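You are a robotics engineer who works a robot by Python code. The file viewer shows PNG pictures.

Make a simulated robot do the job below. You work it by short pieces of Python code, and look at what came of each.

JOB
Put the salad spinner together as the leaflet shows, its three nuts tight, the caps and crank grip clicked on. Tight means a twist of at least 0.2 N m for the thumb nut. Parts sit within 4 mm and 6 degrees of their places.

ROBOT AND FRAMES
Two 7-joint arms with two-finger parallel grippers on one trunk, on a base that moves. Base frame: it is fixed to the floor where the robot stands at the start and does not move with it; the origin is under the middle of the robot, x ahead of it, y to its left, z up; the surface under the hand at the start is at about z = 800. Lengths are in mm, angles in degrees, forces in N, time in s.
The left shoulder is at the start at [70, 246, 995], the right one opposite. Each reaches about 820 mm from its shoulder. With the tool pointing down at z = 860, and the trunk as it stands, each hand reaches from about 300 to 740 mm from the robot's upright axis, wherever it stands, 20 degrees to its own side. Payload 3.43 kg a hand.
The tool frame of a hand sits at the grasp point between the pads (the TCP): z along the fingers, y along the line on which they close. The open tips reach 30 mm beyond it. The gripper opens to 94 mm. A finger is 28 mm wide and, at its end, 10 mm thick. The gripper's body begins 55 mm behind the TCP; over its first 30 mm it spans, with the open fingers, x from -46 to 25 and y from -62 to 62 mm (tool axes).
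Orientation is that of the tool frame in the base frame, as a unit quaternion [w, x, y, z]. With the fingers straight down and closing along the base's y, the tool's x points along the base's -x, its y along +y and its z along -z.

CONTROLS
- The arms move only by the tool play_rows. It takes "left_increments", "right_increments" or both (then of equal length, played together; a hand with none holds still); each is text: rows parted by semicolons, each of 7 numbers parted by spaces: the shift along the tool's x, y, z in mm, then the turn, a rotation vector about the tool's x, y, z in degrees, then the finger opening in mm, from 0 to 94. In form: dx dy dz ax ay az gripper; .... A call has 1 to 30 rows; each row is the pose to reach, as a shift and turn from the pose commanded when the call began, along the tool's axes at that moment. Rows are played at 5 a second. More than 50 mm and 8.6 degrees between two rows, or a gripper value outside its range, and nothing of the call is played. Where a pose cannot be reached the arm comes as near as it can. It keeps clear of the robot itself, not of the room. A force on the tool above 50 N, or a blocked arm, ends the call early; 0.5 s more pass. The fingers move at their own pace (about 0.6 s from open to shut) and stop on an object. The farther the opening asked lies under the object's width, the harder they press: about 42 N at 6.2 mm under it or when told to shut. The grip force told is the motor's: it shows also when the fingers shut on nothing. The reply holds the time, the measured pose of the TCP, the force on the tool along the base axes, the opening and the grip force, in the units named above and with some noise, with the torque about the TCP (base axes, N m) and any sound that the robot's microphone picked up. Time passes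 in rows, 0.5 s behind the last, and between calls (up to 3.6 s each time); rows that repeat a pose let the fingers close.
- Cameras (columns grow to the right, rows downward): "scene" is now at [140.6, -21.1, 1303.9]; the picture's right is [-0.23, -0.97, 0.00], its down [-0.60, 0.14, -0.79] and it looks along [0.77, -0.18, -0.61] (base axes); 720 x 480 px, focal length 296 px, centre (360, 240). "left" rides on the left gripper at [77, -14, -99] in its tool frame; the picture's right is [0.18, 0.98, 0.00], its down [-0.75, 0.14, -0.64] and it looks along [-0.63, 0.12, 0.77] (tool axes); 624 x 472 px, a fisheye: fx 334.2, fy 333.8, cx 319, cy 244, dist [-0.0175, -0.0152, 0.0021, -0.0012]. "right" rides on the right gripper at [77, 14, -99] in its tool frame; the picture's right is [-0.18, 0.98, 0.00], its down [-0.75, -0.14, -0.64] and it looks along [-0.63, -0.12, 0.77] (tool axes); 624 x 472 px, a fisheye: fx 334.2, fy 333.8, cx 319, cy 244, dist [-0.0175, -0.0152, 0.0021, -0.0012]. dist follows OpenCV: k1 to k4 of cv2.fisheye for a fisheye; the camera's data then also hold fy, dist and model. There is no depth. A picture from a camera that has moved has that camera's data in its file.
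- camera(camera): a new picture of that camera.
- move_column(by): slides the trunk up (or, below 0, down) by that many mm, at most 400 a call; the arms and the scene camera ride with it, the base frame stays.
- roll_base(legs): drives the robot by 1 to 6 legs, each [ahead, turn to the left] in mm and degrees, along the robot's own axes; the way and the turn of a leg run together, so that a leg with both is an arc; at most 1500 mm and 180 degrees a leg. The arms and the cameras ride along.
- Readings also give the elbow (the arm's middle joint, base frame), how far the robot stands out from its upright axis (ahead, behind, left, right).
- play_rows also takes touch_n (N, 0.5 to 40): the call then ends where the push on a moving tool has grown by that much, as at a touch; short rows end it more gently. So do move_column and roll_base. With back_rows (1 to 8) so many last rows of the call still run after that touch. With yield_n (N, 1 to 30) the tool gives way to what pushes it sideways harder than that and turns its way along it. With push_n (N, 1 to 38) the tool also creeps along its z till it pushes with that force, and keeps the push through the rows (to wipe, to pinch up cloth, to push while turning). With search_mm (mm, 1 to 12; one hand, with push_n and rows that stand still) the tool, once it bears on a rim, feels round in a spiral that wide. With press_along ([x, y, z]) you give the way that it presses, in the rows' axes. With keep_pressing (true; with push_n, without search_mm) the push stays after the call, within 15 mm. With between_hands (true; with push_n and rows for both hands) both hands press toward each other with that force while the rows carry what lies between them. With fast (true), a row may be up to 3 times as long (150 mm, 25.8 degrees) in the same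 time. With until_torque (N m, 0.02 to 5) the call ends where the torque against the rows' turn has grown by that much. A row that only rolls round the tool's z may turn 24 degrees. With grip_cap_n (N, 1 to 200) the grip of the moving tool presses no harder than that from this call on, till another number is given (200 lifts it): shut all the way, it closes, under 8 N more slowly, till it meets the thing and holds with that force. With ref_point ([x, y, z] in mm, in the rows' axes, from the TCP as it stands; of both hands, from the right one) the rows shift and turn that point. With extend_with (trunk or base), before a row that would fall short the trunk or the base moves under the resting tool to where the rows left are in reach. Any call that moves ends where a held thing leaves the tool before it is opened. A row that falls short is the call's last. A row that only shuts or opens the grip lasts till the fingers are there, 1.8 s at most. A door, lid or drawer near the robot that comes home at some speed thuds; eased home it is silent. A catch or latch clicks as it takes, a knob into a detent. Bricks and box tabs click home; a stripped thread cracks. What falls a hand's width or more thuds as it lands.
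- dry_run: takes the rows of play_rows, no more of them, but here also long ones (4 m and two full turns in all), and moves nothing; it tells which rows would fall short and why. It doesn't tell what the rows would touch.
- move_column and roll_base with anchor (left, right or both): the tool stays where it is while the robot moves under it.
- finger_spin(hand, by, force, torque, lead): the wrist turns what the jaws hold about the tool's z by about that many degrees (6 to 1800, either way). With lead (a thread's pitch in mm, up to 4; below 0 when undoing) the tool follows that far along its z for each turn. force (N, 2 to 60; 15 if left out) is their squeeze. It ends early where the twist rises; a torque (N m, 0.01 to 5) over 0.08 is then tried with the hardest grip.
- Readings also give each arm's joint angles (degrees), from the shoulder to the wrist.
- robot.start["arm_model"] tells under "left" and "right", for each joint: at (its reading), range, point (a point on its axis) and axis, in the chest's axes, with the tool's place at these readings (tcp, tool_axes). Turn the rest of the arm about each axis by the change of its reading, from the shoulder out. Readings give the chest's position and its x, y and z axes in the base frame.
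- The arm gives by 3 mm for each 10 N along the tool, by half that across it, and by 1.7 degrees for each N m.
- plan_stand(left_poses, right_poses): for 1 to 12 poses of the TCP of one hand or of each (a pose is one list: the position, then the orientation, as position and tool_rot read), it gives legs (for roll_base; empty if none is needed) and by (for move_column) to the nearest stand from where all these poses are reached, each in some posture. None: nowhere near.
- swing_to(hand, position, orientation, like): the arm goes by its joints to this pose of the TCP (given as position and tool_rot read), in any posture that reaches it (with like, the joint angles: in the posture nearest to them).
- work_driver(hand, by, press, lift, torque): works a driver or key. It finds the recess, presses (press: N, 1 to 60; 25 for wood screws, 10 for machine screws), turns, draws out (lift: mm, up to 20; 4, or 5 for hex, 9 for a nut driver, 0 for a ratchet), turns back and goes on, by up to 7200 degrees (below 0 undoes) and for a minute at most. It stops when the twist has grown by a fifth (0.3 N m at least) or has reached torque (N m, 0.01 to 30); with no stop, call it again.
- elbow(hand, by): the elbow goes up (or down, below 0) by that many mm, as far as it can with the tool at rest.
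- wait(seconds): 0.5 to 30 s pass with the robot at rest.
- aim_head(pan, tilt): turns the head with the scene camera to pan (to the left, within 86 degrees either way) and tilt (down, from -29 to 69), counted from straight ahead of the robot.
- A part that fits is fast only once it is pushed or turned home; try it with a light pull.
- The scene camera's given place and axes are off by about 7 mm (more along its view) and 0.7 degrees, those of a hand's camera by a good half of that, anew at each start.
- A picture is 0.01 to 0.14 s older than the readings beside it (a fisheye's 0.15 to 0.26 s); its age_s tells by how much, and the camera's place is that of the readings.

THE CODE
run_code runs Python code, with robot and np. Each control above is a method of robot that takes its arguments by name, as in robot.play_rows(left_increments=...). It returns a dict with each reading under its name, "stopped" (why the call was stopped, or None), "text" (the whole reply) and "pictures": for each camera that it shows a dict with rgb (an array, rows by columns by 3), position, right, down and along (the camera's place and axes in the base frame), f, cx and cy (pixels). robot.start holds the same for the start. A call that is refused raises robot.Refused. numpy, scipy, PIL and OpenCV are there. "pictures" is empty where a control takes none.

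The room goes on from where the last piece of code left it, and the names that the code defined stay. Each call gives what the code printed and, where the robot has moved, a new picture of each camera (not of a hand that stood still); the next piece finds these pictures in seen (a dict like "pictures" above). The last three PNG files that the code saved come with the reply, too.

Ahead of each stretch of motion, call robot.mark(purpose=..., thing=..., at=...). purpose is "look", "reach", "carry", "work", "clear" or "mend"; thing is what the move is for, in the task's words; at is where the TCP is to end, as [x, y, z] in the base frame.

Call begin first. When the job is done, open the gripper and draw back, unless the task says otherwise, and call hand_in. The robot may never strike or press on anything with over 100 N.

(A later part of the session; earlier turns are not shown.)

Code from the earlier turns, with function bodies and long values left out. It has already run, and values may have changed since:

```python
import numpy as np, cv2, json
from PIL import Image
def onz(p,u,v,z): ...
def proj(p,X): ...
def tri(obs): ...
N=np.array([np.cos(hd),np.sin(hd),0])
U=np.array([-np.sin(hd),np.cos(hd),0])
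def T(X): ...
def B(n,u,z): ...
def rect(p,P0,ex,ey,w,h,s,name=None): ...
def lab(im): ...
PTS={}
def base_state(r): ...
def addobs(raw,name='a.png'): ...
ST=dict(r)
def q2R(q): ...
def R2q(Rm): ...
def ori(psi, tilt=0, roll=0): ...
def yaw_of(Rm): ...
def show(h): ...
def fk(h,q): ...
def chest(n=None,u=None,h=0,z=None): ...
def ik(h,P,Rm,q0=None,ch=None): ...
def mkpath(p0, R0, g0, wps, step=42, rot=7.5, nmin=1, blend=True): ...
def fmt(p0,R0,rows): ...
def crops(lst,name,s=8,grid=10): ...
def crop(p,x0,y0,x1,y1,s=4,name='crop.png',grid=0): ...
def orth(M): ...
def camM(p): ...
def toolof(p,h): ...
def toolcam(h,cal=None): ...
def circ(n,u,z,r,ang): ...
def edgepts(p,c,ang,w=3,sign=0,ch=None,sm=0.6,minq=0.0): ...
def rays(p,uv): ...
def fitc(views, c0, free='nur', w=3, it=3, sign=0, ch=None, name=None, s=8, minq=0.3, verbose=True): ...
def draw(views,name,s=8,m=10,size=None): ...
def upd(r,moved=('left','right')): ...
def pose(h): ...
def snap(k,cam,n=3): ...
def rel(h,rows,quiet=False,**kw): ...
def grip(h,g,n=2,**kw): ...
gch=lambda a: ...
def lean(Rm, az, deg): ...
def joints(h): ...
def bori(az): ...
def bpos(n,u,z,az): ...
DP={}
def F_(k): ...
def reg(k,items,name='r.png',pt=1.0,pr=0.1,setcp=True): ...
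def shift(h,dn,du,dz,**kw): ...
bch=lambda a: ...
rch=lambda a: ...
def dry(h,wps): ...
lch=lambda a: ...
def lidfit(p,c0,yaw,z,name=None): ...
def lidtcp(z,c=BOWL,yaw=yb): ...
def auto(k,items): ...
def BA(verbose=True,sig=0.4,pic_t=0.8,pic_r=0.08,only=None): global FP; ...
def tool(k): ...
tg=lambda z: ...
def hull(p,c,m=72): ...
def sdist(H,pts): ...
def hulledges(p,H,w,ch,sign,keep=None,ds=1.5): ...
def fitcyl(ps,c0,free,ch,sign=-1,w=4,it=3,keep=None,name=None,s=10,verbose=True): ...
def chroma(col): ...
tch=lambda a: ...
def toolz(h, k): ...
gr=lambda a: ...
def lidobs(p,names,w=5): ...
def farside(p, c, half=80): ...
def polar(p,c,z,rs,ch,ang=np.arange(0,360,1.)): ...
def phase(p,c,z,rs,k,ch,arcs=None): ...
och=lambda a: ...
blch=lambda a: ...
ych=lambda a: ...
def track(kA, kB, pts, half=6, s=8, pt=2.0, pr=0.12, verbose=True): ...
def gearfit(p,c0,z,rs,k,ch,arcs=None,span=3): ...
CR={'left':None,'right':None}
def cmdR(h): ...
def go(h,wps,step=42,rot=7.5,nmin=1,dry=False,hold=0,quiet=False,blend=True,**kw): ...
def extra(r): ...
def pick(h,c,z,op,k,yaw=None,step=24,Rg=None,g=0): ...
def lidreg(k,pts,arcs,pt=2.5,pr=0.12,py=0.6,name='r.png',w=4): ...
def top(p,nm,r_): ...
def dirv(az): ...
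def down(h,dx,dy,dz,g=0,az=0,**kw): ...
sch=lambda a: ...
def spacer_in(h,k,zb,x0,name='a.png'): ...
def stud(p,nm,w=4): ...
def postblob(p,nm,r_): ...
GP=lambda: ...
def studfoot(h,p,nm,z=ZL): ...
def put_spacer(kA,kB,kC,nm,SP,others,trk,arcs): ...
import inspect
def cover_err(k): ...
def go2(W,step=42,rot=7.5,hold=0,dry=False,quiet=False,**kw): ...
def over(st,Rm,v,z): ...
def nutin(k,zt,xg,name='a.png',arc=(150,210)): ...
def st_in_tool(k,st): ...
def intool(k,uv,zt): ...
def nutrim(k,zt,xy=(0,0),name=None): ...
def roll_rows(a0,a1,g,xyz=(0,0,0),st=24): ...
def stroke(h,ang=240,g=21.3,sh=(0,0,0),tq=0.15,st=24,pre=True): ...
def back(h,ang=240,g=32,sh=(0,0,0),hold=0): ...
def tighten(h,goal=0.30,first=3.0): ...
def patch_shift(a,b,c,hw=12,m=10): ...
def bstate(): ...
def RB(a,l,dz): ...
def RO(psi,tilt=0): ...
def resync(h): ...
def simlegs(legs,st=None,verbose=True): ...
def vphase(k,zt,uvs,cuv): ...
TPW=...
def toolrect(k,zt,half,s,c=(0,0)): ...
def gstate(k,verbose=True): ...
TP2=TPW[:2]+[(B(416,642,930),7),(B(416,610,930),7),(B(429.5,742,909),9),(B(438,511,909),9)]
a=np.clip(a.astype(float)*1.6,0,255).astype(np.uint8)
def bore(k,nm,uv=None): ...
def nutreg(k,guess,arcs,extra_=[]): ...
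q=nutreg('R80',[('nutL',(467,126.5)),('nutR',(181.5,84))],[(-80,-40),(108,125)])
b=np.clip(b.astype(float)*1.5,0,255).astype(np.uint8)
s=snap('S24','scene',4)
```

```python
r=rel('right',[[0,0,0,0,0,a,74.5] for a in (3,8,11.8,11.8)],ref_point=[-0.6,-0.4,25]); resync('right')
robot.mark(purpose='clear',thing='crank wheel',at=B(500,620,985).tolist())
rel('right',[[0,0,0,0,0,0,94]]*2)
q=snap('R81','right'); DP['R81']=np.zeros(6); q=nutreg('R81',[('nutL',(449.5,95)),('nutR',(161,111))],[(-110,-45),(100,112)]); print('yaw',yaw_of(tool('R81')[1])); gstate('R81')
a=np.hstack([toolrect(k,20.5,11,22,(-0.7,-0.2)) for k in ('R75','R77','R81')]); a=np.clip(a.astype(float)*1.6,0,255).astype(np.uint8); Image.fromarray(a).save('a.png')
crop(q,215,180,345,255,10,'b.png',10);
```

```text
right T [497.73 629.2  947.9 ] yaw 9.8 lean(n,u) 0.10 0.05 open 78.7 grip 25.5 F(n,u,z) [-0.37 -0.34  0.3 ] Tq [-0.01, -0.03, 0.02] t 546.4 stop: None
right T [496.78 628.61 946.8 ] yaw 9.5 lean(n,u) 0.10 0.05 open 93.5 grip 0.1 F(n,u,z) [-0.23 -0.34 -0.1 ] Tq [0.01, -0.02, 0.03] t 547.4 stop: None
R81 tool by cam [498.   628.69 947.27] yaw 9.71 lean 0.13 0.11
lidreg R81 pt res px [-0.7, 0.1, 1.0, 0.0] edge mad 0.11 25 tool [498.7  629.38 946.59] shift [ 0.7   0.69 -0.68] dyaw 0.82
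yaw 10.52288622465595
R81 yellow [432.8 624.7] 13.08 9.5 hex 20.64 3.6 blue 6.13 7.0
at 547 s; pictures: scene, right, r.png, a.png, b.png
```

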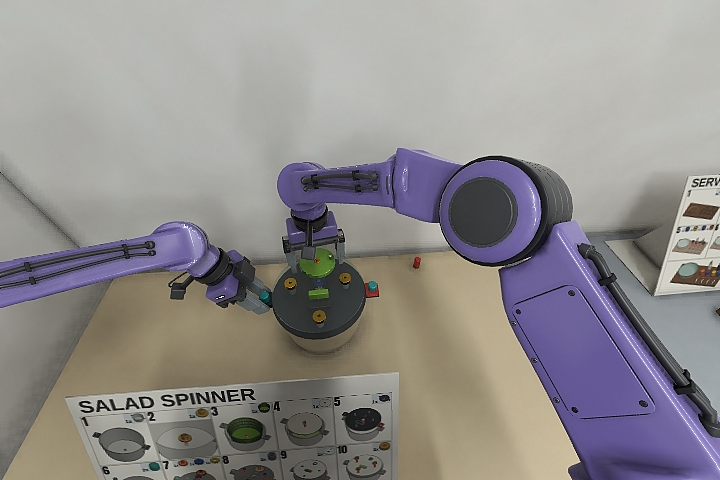

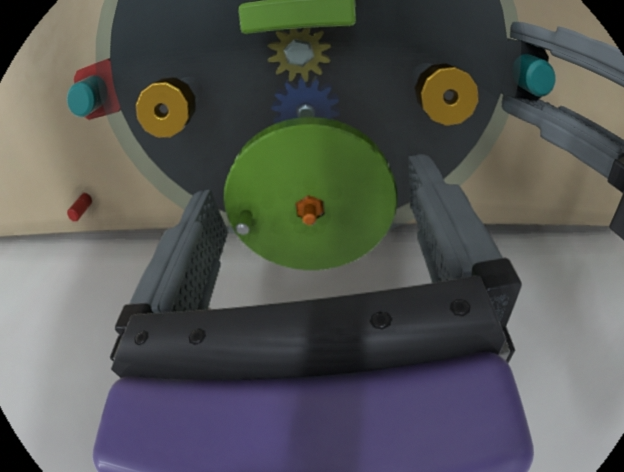

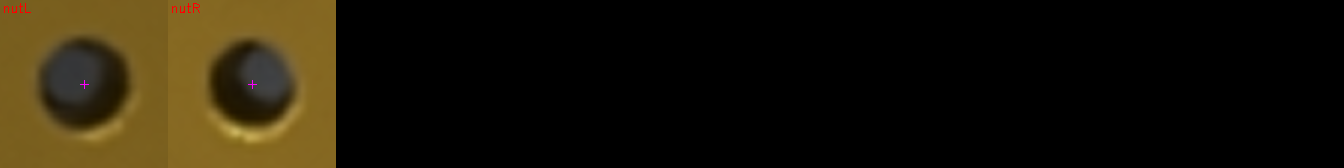

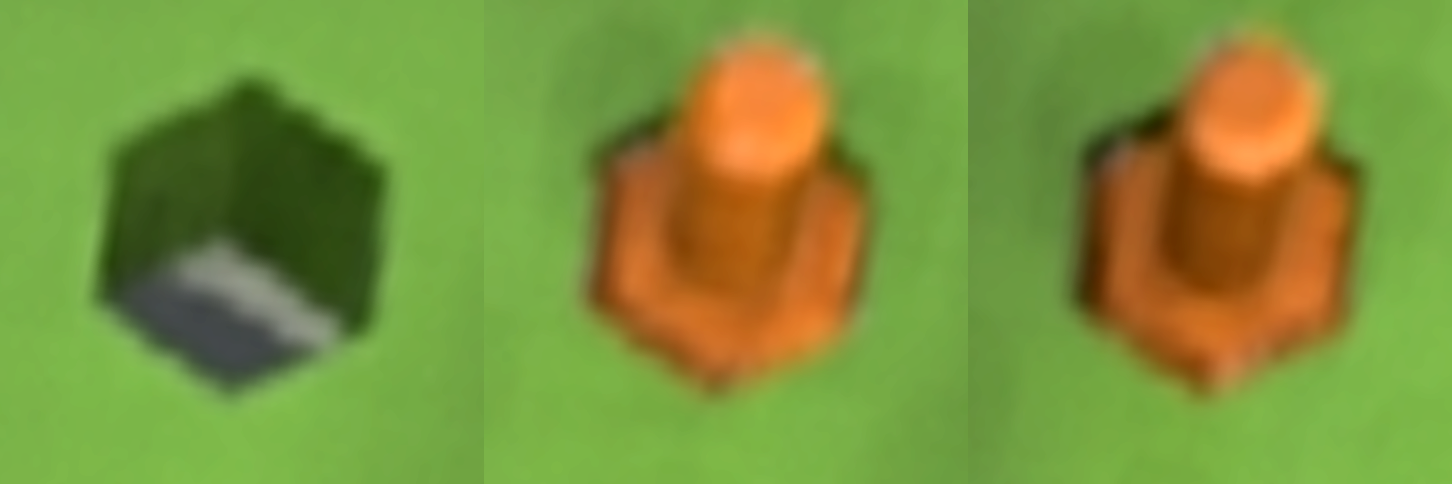

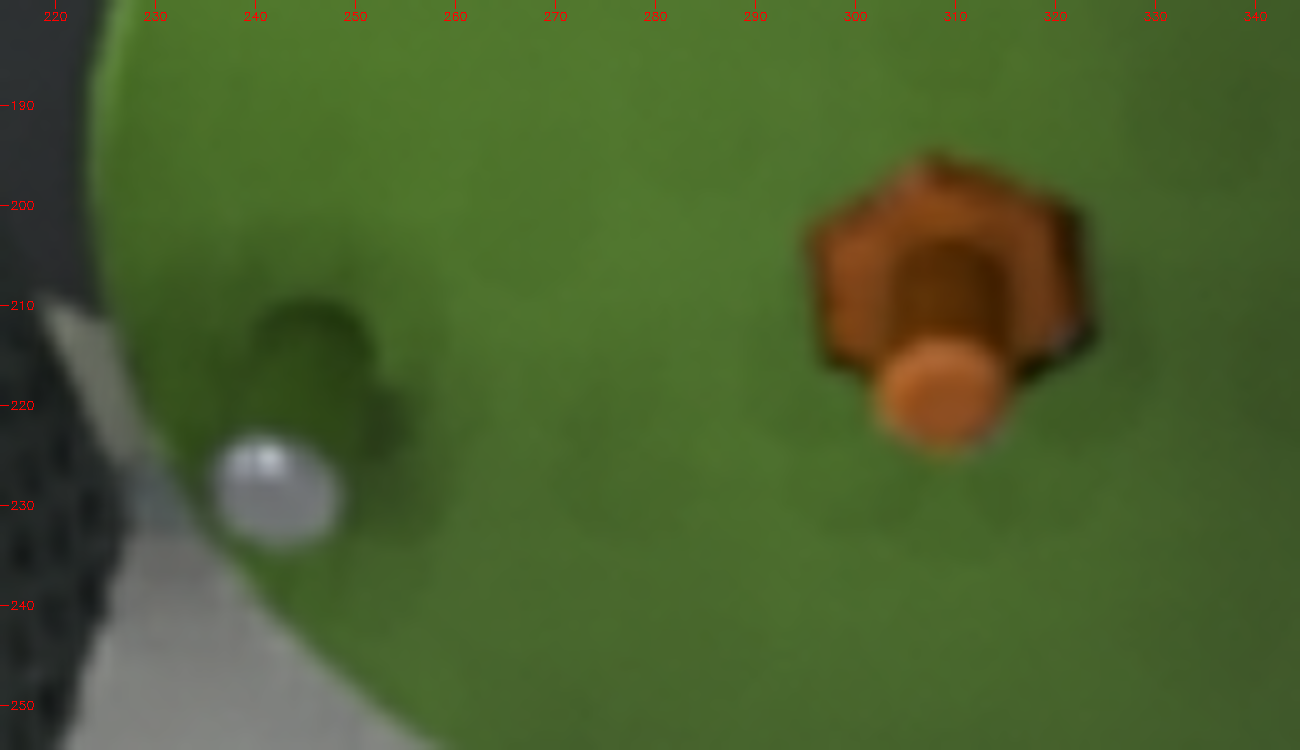

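```python
pb=T(onz(q,245.8,215,926.3)); print('pin base',pb)
for z in (937,938.5,940): print(z,T(onz(q,242.3,228.9,z)))
for z in (935,936): print('orange',z,T(onz(q,308.8,219.2,z)))
resync('right')
robot.mark(purpose='reach',thing='crank grip',at=B(571,363.3,821).tolist())
go('right',[(B(498,626,982),ori(10),90),(B(550,440,972),ori(10),50),(B(571,363.3,872),ori(10),40)],hold=3,step=38)
q=snap('R82','right'); crop(q,240,90,390,220,7,'a.png',10);
```

```text
pin base [503.02 599.23 926.3 ]
937 [502.96 599.51 937.  ]
938.5 [501.81 599.95 938.5 ]
940 [500.65 600.39 940.  ]
orange 935 [499.35 628.94 935.  ]
orange 936 [498.62 628.97 936.  ]
right T [572.47 364.75 870.9 ] yaw 10.4 lean(n,u) -0.15 0.31 open 40.0 grip 0.2 F(n,u,z) [-0.19  0.5   0.7 ] Tq [0.01, 0.01, 0.03] t 550.3 stop: None
R82 tool by cam [572.9  365.19 871.7 ] yaw 10.48 lean -0.22 0.28
at 550 s; pictures: scene, right, a.png
```

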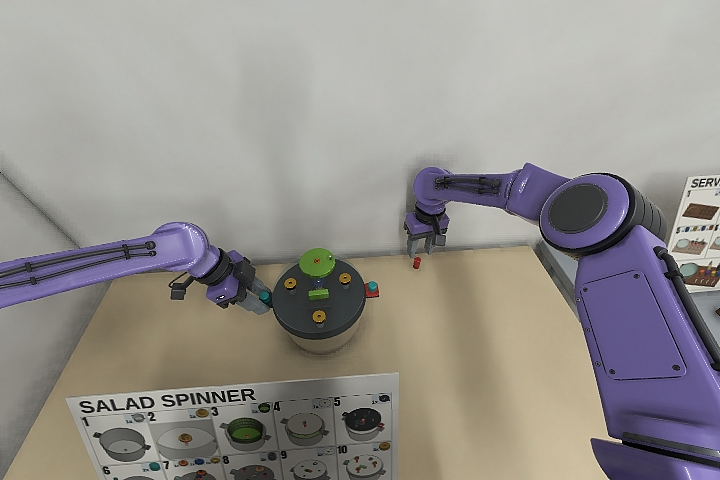

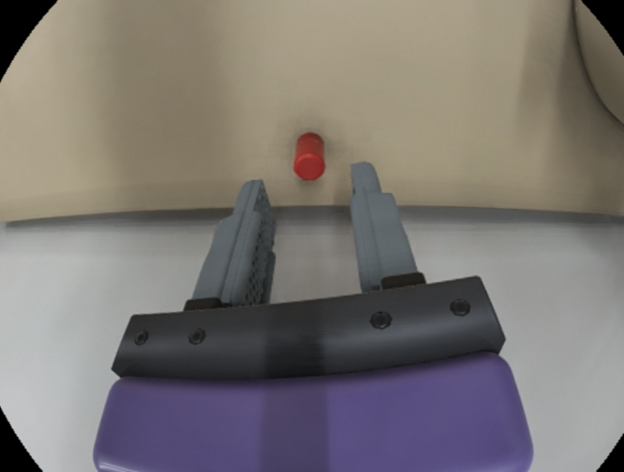

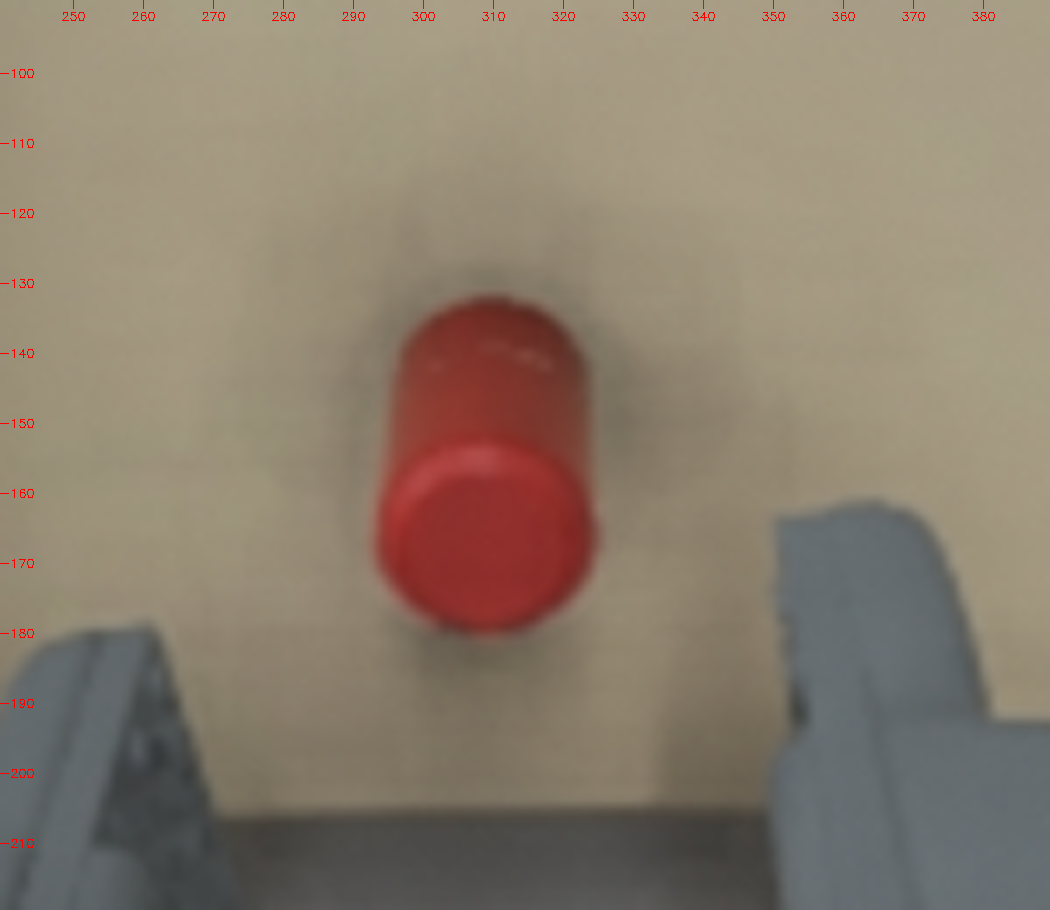

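```python
rch=lambda a:a[...,0]-a[...,1]
cy=fitcyl([q],(572,363,779,811.5,8),'nutr',rch,name='b.png',s=14)
print('top by R73/R74/R82',T(tri([(F_('R74'),68,186),(F_('R73'),117,139),(q,309,167)])[0]))
p_=pick('right',(cy[0],cy[1]),820.5,32,'R83',yaw=10.4,step=20); show('right'); q=F_('R83'); crop(q,260,150,360,260,9,'a.png',10);
```

```text
cyl [573.04 363.57 779.   810.25   8.57] mad 0.14 87
top by R73/R74/R82 [572.98 364.09 809.56]
right T [574.09 362.98 821.6 ] yaw 10.9 lean(n,u) 0.15 0.20 open 16.7 grip 42.1 F(n,u,z) [ 0.28 -0.01  0.4 ] Tq [0.01, -0.0, 0.0] t 552.2 stop: None
R83 tool by cam [574.97 363.39 820.52] yaw 10.91 lean 0.09 0.12
right T [574.97 363.39 820.52] yaw 10.9 lean(n,u) 0.09 0.12 open 16.7 grip 42.1 F(n,u,z) [ 0.28 -0.01  0.4 ] Tq [0.01, -0.0, 0.0] t 552.2 stop: None
at 552 s; pictures: scene, right, b.png, a.png
```

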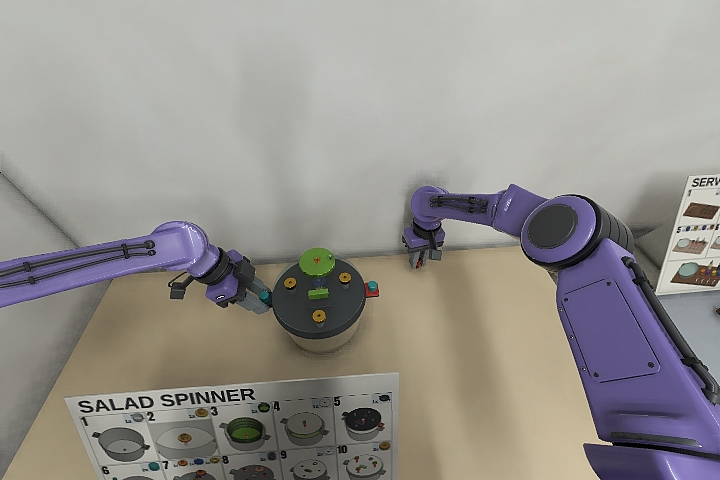

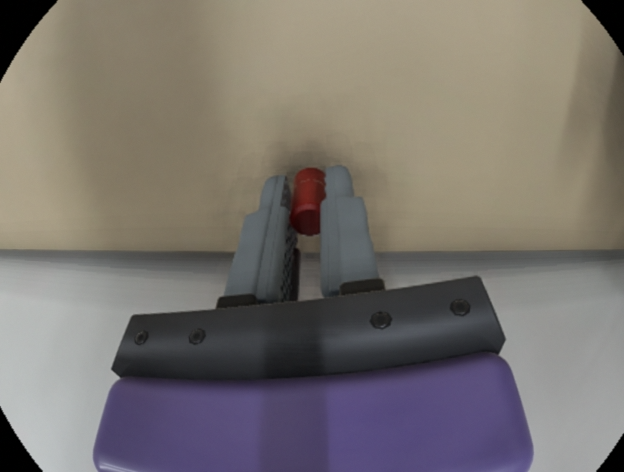

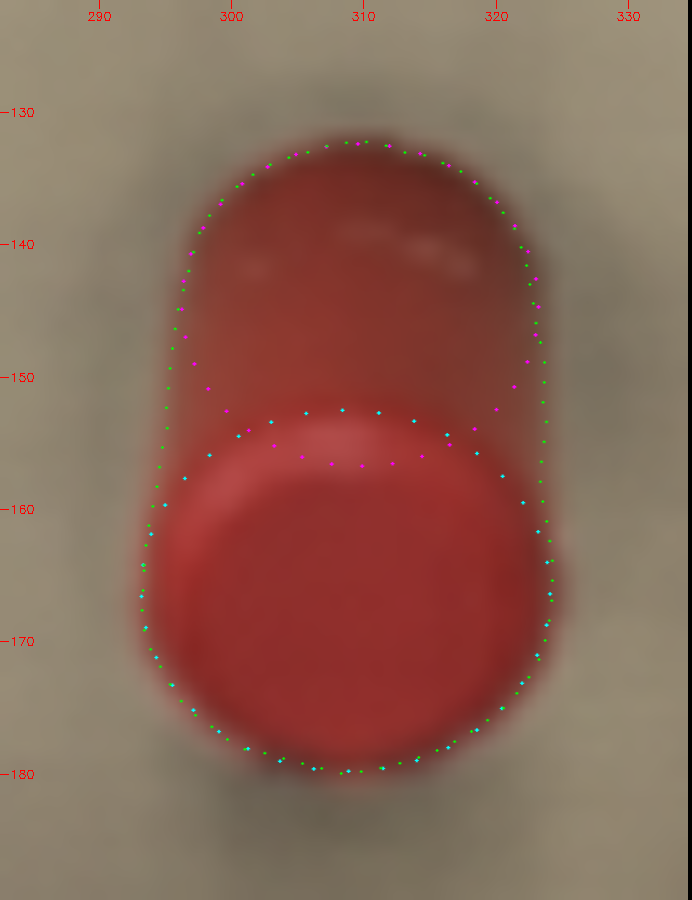

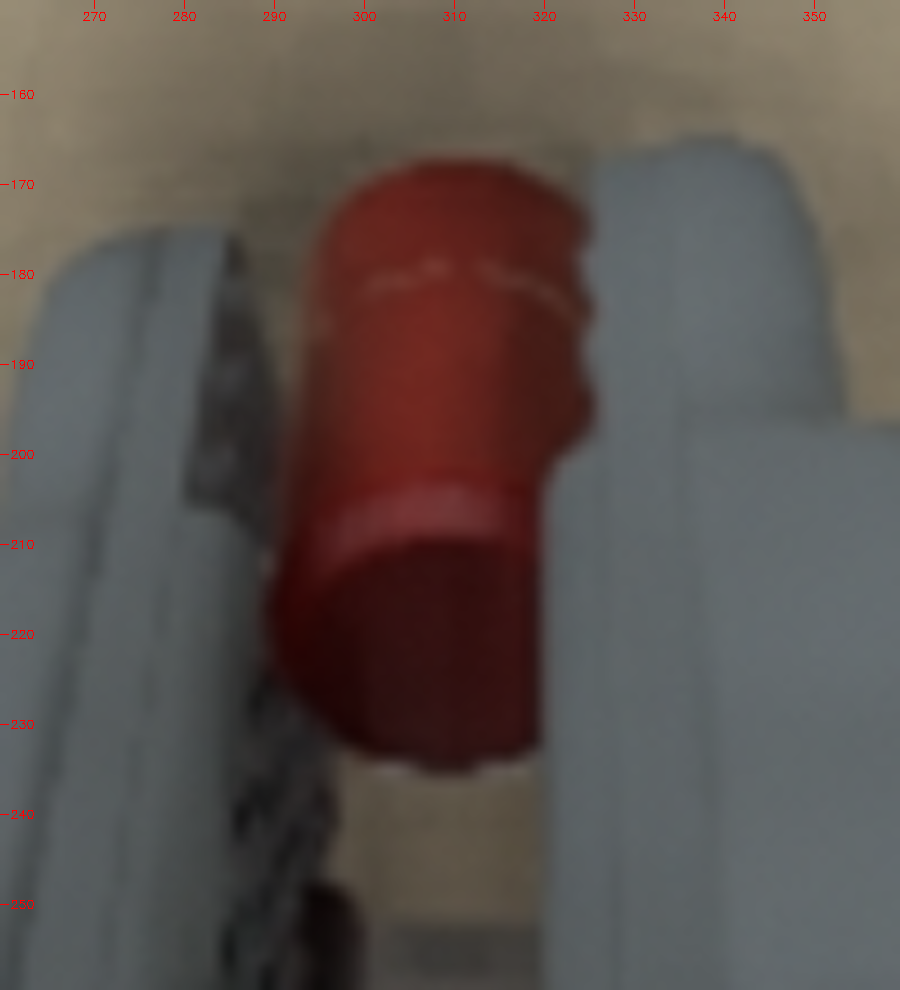

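```python
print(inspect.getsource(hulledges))
P_,Rm=tool('R83'); zb=P_[2]-(toolz('right','R83')-779)
def cylin(k,zb_t,h,r_,guess,ch,name=None,keep=None,free='nu'):
    p=F_(k); P_,Rm=tool(k); X=T(P_+Rm.apply([guess[0],guess[1],zb_t]))
    c=fitcyl([p],(X[0],X[1],X[2],X[2]+h,r_),free,ch,keep=keep,name=name,s=12); v=Rm.inv().apply(B(c[0],c[1],c[2])-P_); print('bottom in tool',v.round(2)); return v
ZG=toolz('right','R83')-779
vG=cylin('R83',ZG,31.25,8.57,(1,0),rch,name='b.png',keep=lambda e:e[:,0]<318,free='nut')
```

```text
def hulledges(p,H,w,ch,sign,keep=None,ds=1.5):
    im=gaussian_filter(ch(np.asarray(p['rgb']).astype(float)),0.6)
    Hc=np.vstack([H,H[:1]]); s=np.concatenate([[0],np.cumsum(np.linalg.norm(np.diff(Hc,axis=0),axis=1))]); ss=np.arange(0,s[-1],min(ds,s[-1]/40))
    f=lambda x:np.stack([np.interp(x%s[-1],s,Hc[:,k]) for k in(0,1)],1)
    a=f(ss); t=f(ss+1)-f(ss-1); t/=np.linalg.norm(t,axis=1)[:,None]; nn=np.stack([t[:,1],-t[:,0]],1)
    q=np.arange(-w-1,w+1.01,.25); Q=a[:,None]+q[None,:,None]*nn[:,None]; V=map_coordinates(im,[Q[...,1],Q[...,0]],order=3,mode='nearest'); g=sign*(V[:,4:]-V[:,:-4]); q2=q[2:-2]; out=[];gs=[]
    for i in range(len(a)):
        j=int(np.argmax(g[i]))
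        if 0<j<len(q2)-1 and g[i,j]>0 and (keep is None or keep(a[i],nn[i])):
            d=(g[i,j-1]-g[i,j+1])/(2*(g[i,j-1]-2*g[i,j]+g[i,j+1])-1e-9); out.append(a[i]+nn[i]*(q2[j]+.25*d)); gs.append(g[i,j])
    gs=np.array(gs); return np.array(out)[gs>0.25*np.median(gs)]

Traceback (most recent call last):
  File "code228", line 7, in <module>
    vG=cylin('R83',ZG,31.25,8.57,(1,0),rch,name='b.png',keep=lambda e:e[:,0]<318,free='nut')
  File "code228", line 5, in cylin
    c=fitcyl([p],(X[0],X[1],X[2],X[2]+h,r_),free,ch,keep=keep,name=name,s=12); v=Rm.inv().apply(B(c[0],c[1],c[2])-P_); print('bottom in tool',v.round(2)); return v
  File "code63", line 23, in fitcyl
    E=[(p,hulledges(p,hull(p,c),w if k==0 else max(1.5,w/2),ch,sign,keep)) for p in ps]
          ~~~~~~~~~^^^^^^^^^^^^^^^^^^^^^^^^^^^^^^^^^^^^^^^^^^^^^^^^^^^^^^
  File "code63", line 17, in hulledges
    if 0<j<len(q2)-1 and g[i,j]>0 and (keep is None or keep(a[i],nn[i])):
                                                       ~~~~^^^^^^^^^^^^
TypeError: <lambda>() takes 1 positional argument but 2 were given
at 552 s; pictures: none, as the robot has not moved
```

```python
KG=lambda a,n:a[0]<319 and (a[1]<200 or a[1]>226)
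vG=cylin('R83',ZG,31.25,8.57,(1,0),rch,name='b.png',keep=KG,free='nut'); print(ZG)
```

```text
cyl [574.63 363.02 778.46 809.98   8.57] mad 0.12 55
bottom in tool [ 0.48 -0.39 42.06]
42.06056789361719
at 552 s; pictures: b.png
```

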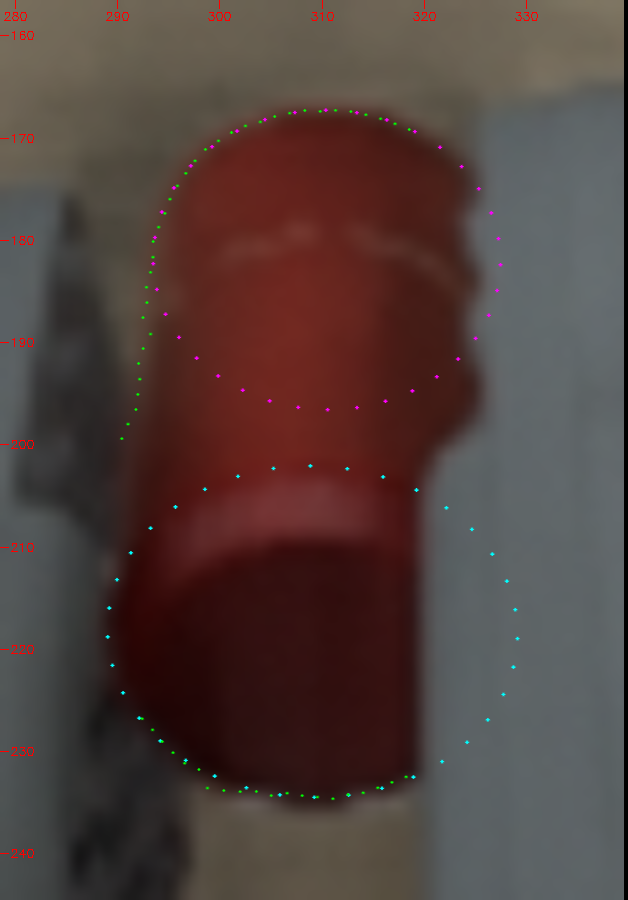

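```python
PTS['cpin']=B(502.9,599.4,937.3); vG=np.array([0.5,-0.25,42.0]); Rg=ori(10); CR['right']=ori(10.9)
robot.mark(purpose='carry',thing='crank grip',at=over('cpin',Rg,vG,968).tolist())
go('right',[(B(572,365,865),ori(10.5),0),(B(540,440,985),Rg,0),(over('cpin',Rg,vG,1006),Rg,0)],step=32,hold=3)
q=snap('R84','right'); crop(q,0,0,624,472,2,'a.png',50); print(proj(q,[PTS['cpin'],PTS['nutL'],PTS['nutR'],B(499,628.9,935.5)]))
crop(q,280,125,400,205,10,'b.png',10);
```

```text
right T [ 503.96  599.18 1005.  ] yaw 9.8 lean(n,u) -0.05 0.10 open 16.7 grip 41.9 F(n,u,z) [-0.26  0.58  0.  ] Tq [-0.01, 0.04, 0.0] t 555.5 stop: None
R84 tool by cam [ 503.81  599.91 1005.01] yaw 9.86 lean -0.07 0.05
[[311.23 159.63]
 [461.39  65.89]
 [253.82  65.96]
 [362.88 152.25]]
at 556 s; pictures: scene, right, a.png, b.png
```

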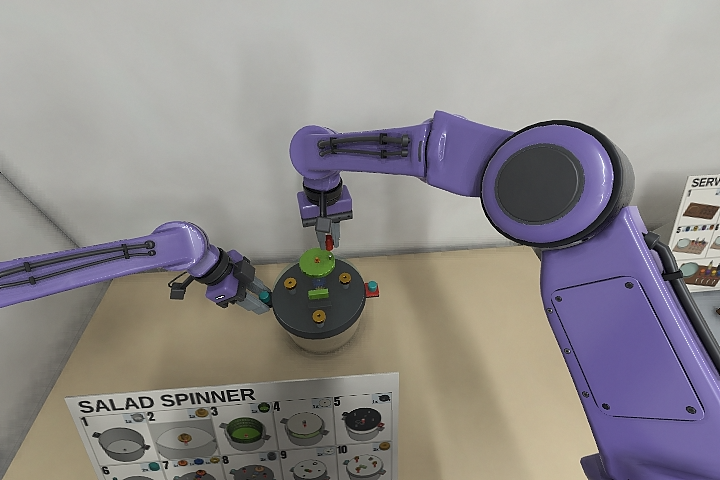

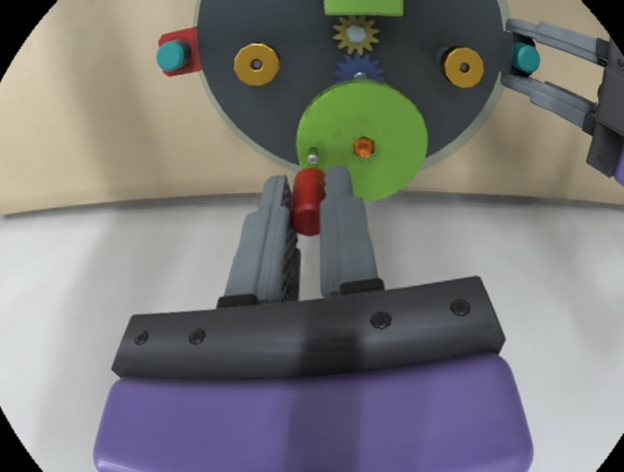

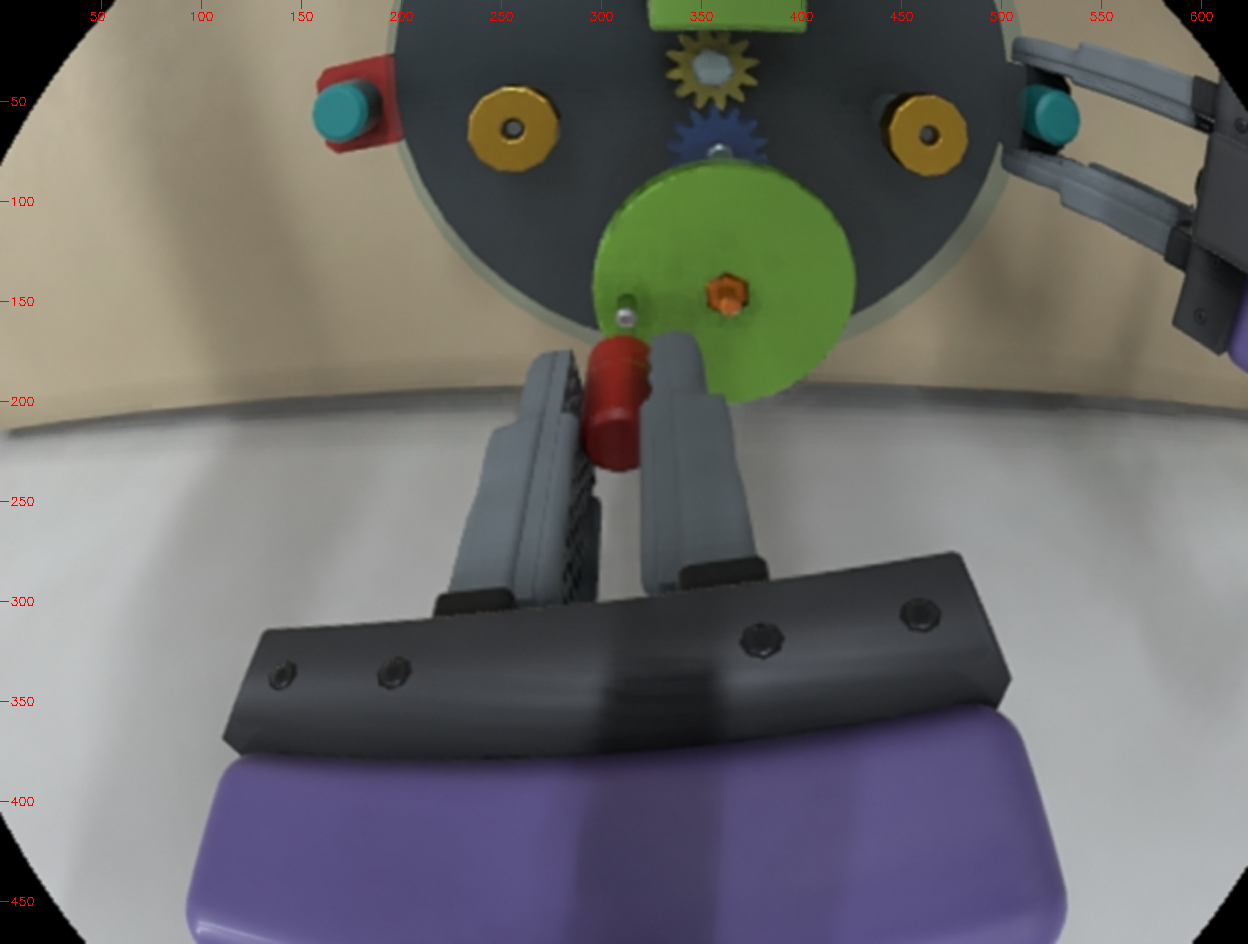

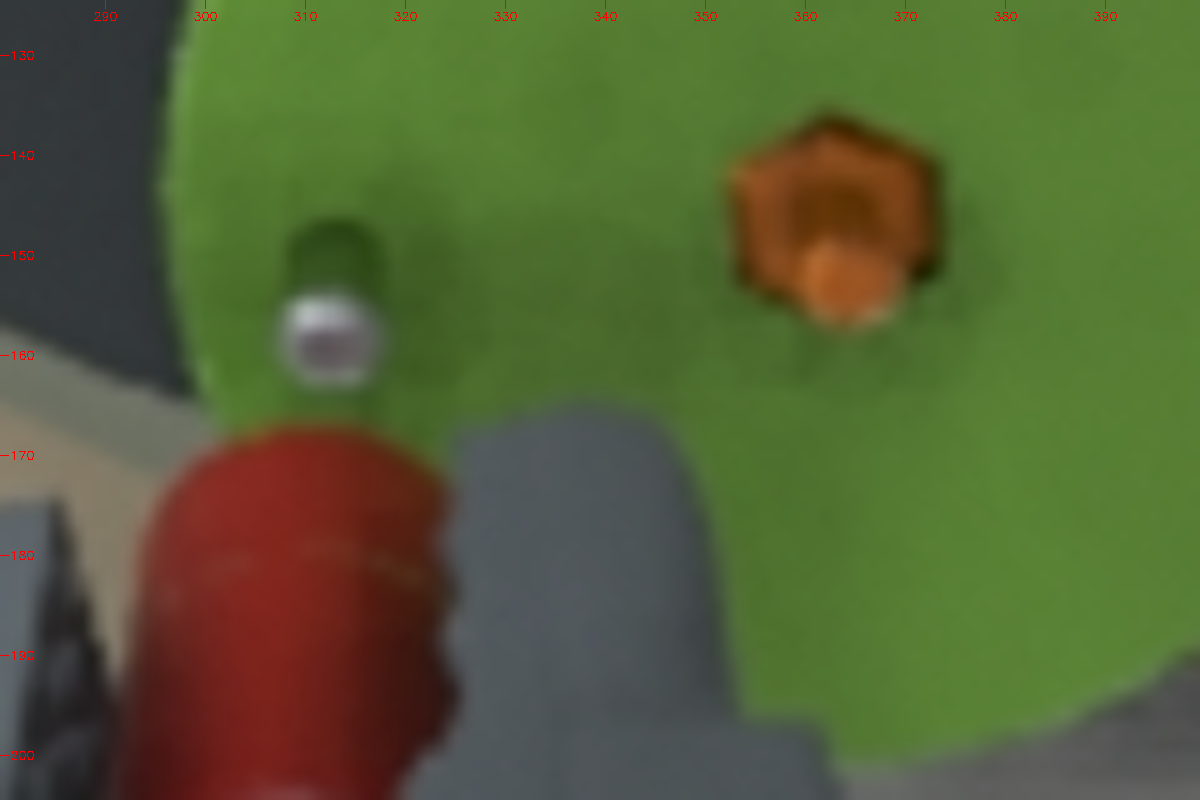

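```python
q=nutreg('R84',[('nutL',(464,67)),('nutR',(256,64))],[(-100,-30),(45,70)])
Xp,res=tri([(q,312.5,158.7),(F_('R81'),242.3,228.9)]); print('pin top',T(Xp),res,'on 937.3',T(onz(q,312.5,158.7,937.3)),'base',T(onz(q,313,151,926.3)))
Xo,res=tri([(q,364.6,153),(F_('R81'),308.8,219.2)]); print('orange top',T(Xo),res)
PTS['cpin']=(onz(q,312.5,158.7,937.3)+onz(q,313,151,926.3))/2; PTS['cpin'][2]=937.3
v=cylin('R84',42.0,31.5,8.57,(0.5,-0.3),rch,keep=KG); v[1]+=0.1; w=st_in_tool('R84','cpin'); e=w-v; print('err',e.round(2))
down('right',e[0],e[1],e[2]-3.5)
q=snap('R85','right'); DP['R85']=DP['R84'].copy(); TPG=TPW[:2]+[(B(499,628.9,927),9),(B(438,511,909),10),(B(429.5,742,909),8),(B(434,625,904),11)]
q=track('R84','R85',TPG); w=st_in_tool('R85','cpin'); print('err',(w-v).round(2)); crop(q,280,140,400,240,10,'b.png',10);
```

```text
lidreg R84 pt res px [-0.4, 0.1, 0.7, 0.1] edge mad 0.13 33 tool [ 504.39  599.17 1004.73] shift [ 0.58 -0.74 -0.27] dyaw 0.76
pin top [503.   599.45 936.89] [array([0.1, 0.1]), array([-0.1, -0.1])] on 937.3 [502.76 599.42 937.3 ] base [502.83 599.53 926.3 ]
orange top [499.76 629.08 934.64] [array([-0.3, -0.2]), array([0.4, 0.3])]
cyl [503.9  598.91 962.73 994.23   8.57] mad 0.24 55
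bottom in tool [ 0.46 -0.2  42.  ]
stud in tool [ 1.39  0.54 67.44]
err [ 0.93  0.64 25.44]
right T [503.02 598.73 984.5 ] yaw 9.9 lean(n,u) -0.10 -0.05 open 16.7 grip 42.3 F(n,u,z) [-1.21 -0.16 -0.3 ] Tq [-0.02, 0.02, 0.01] t 556.7 stop: None
R85 tool by cam [502.5  599.1  985.46] yaw 9.83 lean -0.03 0.01
track R84 R85 6 pts, max res px 0.24 tool [503.74 599.96 985.7 ]
stud in tool [ 0.97 -0.21 48.4 ]
err [ 0.52 -0.11  6.4 ]
at 557 s; pictures: scene, right, r.png, b.png
```

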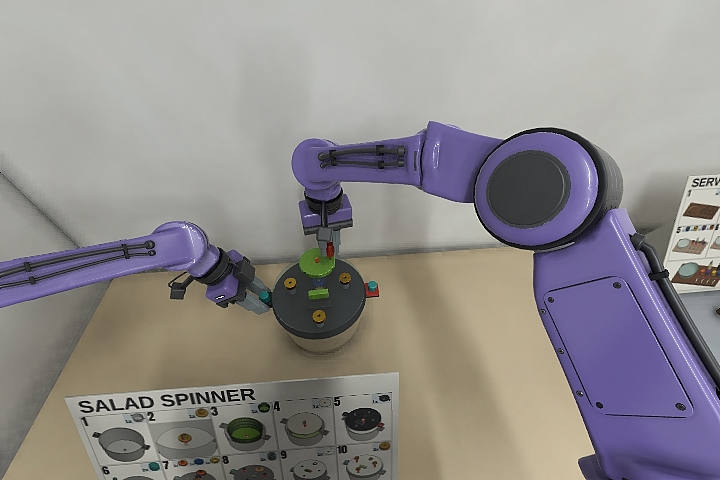

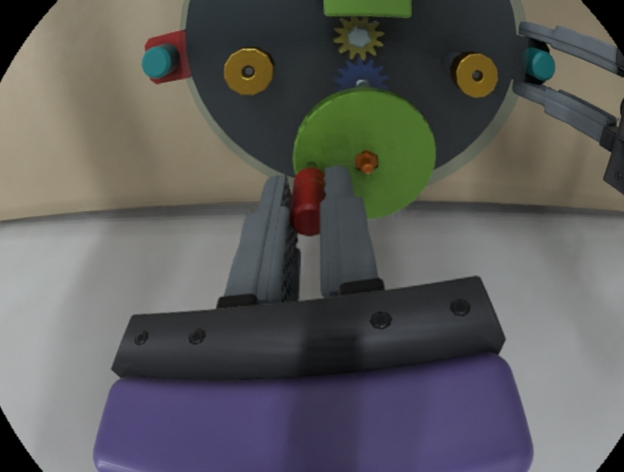

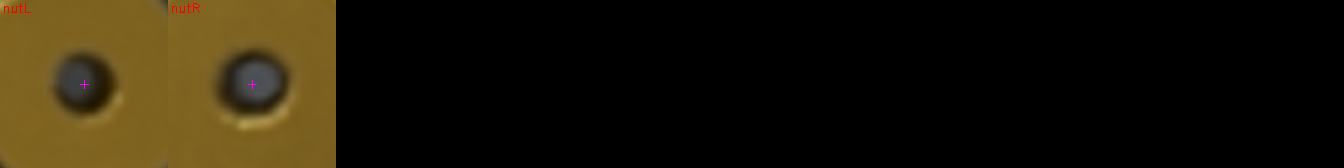

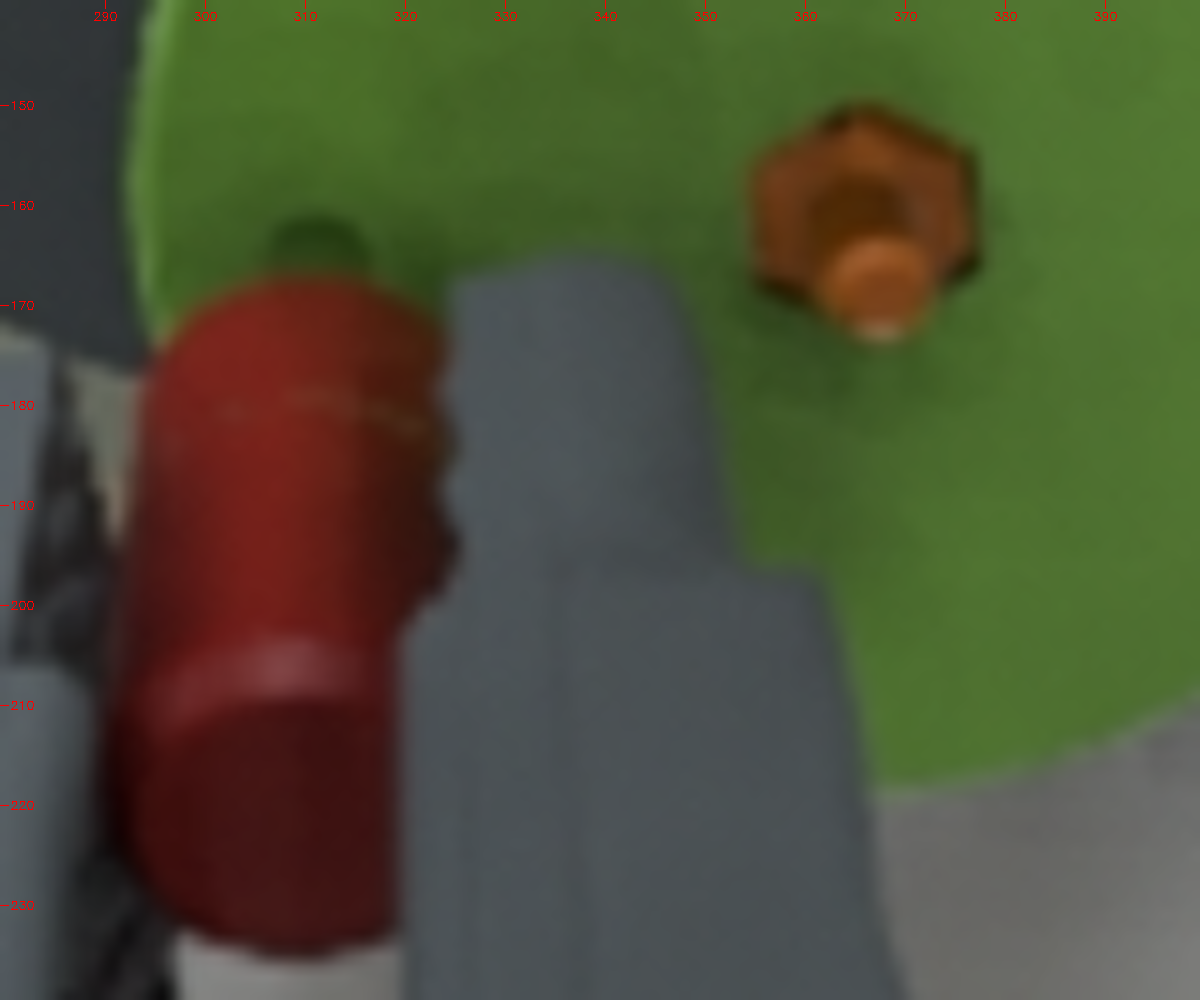

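```python
print(pose('right'))
import inspect
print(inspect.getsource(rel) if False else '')
snap('R86','right')
snap('S25','scene')
print(PTS.keys())
```

```text
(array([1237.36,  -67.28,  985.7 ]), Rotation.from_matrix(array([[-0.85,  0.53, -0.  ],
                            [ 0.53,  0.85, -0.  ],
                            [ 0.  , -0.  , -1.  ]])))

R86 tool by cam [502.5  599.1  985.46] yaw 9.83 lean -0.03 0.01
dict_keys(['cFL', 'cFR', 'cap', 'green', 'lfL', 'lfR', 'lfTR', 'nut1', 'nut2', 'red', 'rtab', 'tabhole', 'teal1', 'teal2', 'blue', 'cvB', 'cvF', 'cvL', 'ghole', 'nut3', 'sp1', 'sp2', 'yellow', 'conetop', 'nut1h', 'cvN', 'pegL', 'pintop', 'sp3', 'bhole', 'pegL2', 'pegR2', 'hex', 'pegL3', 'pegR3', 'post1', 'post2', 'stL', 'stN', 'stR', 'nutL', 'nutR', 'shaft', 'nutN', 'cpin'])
at 557 s; pictures: none, as the robot has not moved
```

```python
import os
from PIL import Image
pk=F_('R86'); print(pk.keys())
Image.fromarray(pk['rgb']).resize((1248,944),Image.LANCZOS).save('r86.png')
Image.fromarray(F_('S25')['rgb']).resize((1440,960),Image.LANCZOS).save('s25.png')
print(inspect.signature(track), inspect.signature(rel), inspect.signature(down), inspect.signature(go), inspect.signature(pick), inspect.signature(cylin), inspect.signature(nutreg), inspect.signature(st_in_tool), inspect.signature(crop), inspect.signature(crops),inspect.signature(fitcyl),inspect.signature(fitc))
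print(track('R84','R86',TPG))
print(st_in_tool('R86','cpin'))
```

```text
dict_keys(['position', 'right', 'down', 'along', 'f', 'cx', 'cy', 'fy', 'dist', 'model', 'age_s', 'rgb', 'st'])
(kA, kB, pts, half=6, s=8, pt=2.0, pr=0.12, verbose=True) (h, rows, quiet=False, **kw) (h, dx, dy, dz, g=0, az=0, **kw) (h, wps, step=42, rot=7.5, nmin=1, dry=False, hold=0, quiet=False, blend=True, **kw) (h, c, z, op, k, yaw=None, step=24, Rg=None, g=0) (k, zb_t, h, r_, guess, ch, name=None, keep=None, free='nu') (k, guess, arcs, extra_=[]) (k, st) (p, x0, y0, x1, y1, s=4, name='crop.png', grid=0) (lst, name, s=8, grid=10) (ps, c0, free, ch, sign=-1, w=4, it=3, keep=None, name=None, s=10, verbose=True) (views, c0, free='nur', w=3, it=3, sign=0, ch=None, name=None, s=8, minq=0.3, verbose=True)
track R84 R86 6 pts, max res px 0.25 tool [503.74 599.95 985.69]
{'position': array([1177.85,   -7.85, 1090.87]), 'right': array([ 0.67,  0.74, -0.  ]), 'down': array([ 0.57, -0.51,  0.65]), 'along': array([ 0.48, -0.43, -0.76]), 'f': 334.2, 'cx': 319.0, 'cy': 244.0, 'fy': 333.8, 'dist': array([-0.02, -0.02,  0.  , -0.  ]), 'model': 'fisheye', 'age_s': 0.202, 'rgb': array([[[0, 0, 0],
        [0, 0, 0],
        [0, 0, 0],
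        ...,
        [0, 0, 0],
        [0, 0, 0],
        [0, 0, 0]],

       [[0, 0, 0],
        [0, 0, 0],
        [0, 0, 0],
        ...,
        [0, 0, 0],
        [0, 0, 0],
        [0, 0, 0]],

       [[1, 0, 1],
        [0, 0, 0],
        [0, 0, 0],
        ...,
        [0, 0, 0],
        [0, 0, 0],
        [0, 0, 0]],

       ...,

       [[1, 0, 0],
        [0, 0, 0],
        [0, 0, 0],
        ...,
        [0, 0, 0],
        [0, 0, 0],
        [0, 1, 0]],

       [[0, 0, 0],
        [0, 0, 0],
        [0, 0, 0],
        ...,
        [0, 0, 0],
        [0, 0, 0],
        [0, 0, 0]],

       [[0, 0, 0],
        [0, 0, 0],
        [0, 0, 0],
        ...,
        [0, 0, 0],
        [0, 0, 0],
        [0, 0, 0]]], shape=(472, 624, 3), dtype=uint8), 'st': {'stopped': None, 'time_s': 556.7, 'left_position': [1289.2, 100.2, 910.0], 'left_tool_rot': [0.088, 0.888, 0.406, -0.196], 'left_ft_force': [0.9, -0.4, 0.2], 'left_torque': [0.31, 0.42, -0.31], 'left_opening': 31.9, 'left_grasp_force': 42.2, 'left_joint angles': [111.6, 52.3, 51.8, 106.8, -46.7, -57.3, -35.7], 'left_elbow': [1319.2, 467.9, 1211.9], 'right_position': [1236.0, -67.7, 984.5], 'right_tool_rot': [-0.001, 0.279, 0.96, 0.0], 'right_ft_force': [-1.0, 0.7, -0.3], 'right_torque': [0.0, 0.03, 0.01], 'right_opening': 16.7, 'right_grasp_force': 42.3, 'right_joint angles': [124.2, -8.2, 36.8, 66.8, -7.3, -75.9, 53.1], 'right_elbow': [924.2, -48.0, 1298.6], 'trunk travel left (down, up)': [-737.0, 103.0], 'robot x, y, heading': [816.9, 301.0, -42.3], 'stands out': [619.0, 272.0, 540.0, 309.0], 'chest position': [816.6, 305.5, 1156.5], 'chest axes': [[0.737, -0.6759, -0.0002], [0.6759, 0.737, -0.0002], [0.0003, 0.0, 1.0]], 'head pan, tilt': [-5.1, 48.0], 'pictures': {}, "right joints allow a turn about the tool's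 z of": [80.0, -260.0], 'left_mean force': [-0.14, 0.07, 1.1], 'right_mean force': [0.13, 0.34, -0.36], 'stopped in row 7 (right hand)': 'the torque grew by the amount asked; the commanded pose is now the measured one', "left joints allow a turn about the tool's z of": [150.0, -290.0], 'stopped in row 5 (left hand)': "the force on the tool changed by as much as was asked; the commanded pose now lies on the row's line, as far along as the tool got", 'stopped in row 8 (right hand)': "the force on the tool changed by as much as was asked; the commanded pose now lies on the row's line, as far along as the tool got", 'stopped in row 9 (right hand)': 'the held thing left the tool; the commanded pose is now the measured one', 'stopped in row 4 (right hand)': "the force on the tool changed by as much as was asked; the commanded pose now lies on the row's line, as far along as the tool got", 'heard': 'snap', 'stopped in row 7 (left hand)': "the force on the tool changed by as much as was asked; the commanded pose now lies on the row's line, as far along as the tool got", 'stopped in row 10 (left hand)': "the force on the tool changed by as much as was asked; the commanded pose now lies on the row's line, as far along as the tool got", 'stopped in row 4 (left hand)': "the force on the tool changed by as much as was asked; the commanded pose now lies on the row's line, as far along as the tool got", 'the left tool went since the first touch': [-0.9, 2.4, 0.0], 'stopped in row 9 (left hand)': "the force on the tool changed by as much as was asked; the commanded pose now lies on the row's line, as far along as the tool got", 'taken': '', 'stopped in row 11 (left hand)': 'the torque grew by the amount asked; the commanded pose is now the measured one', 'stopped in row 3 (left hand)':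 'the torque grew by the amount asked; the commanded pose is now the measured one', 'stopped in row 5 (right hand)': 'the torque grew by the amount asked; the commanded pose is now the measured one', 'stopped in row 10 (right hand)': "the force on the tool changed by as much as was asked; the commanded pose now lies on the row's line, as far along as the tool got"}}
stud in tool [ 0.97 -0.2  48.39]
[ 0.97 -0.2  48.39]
at 557 s; pictures: r86.png, s25.png
```

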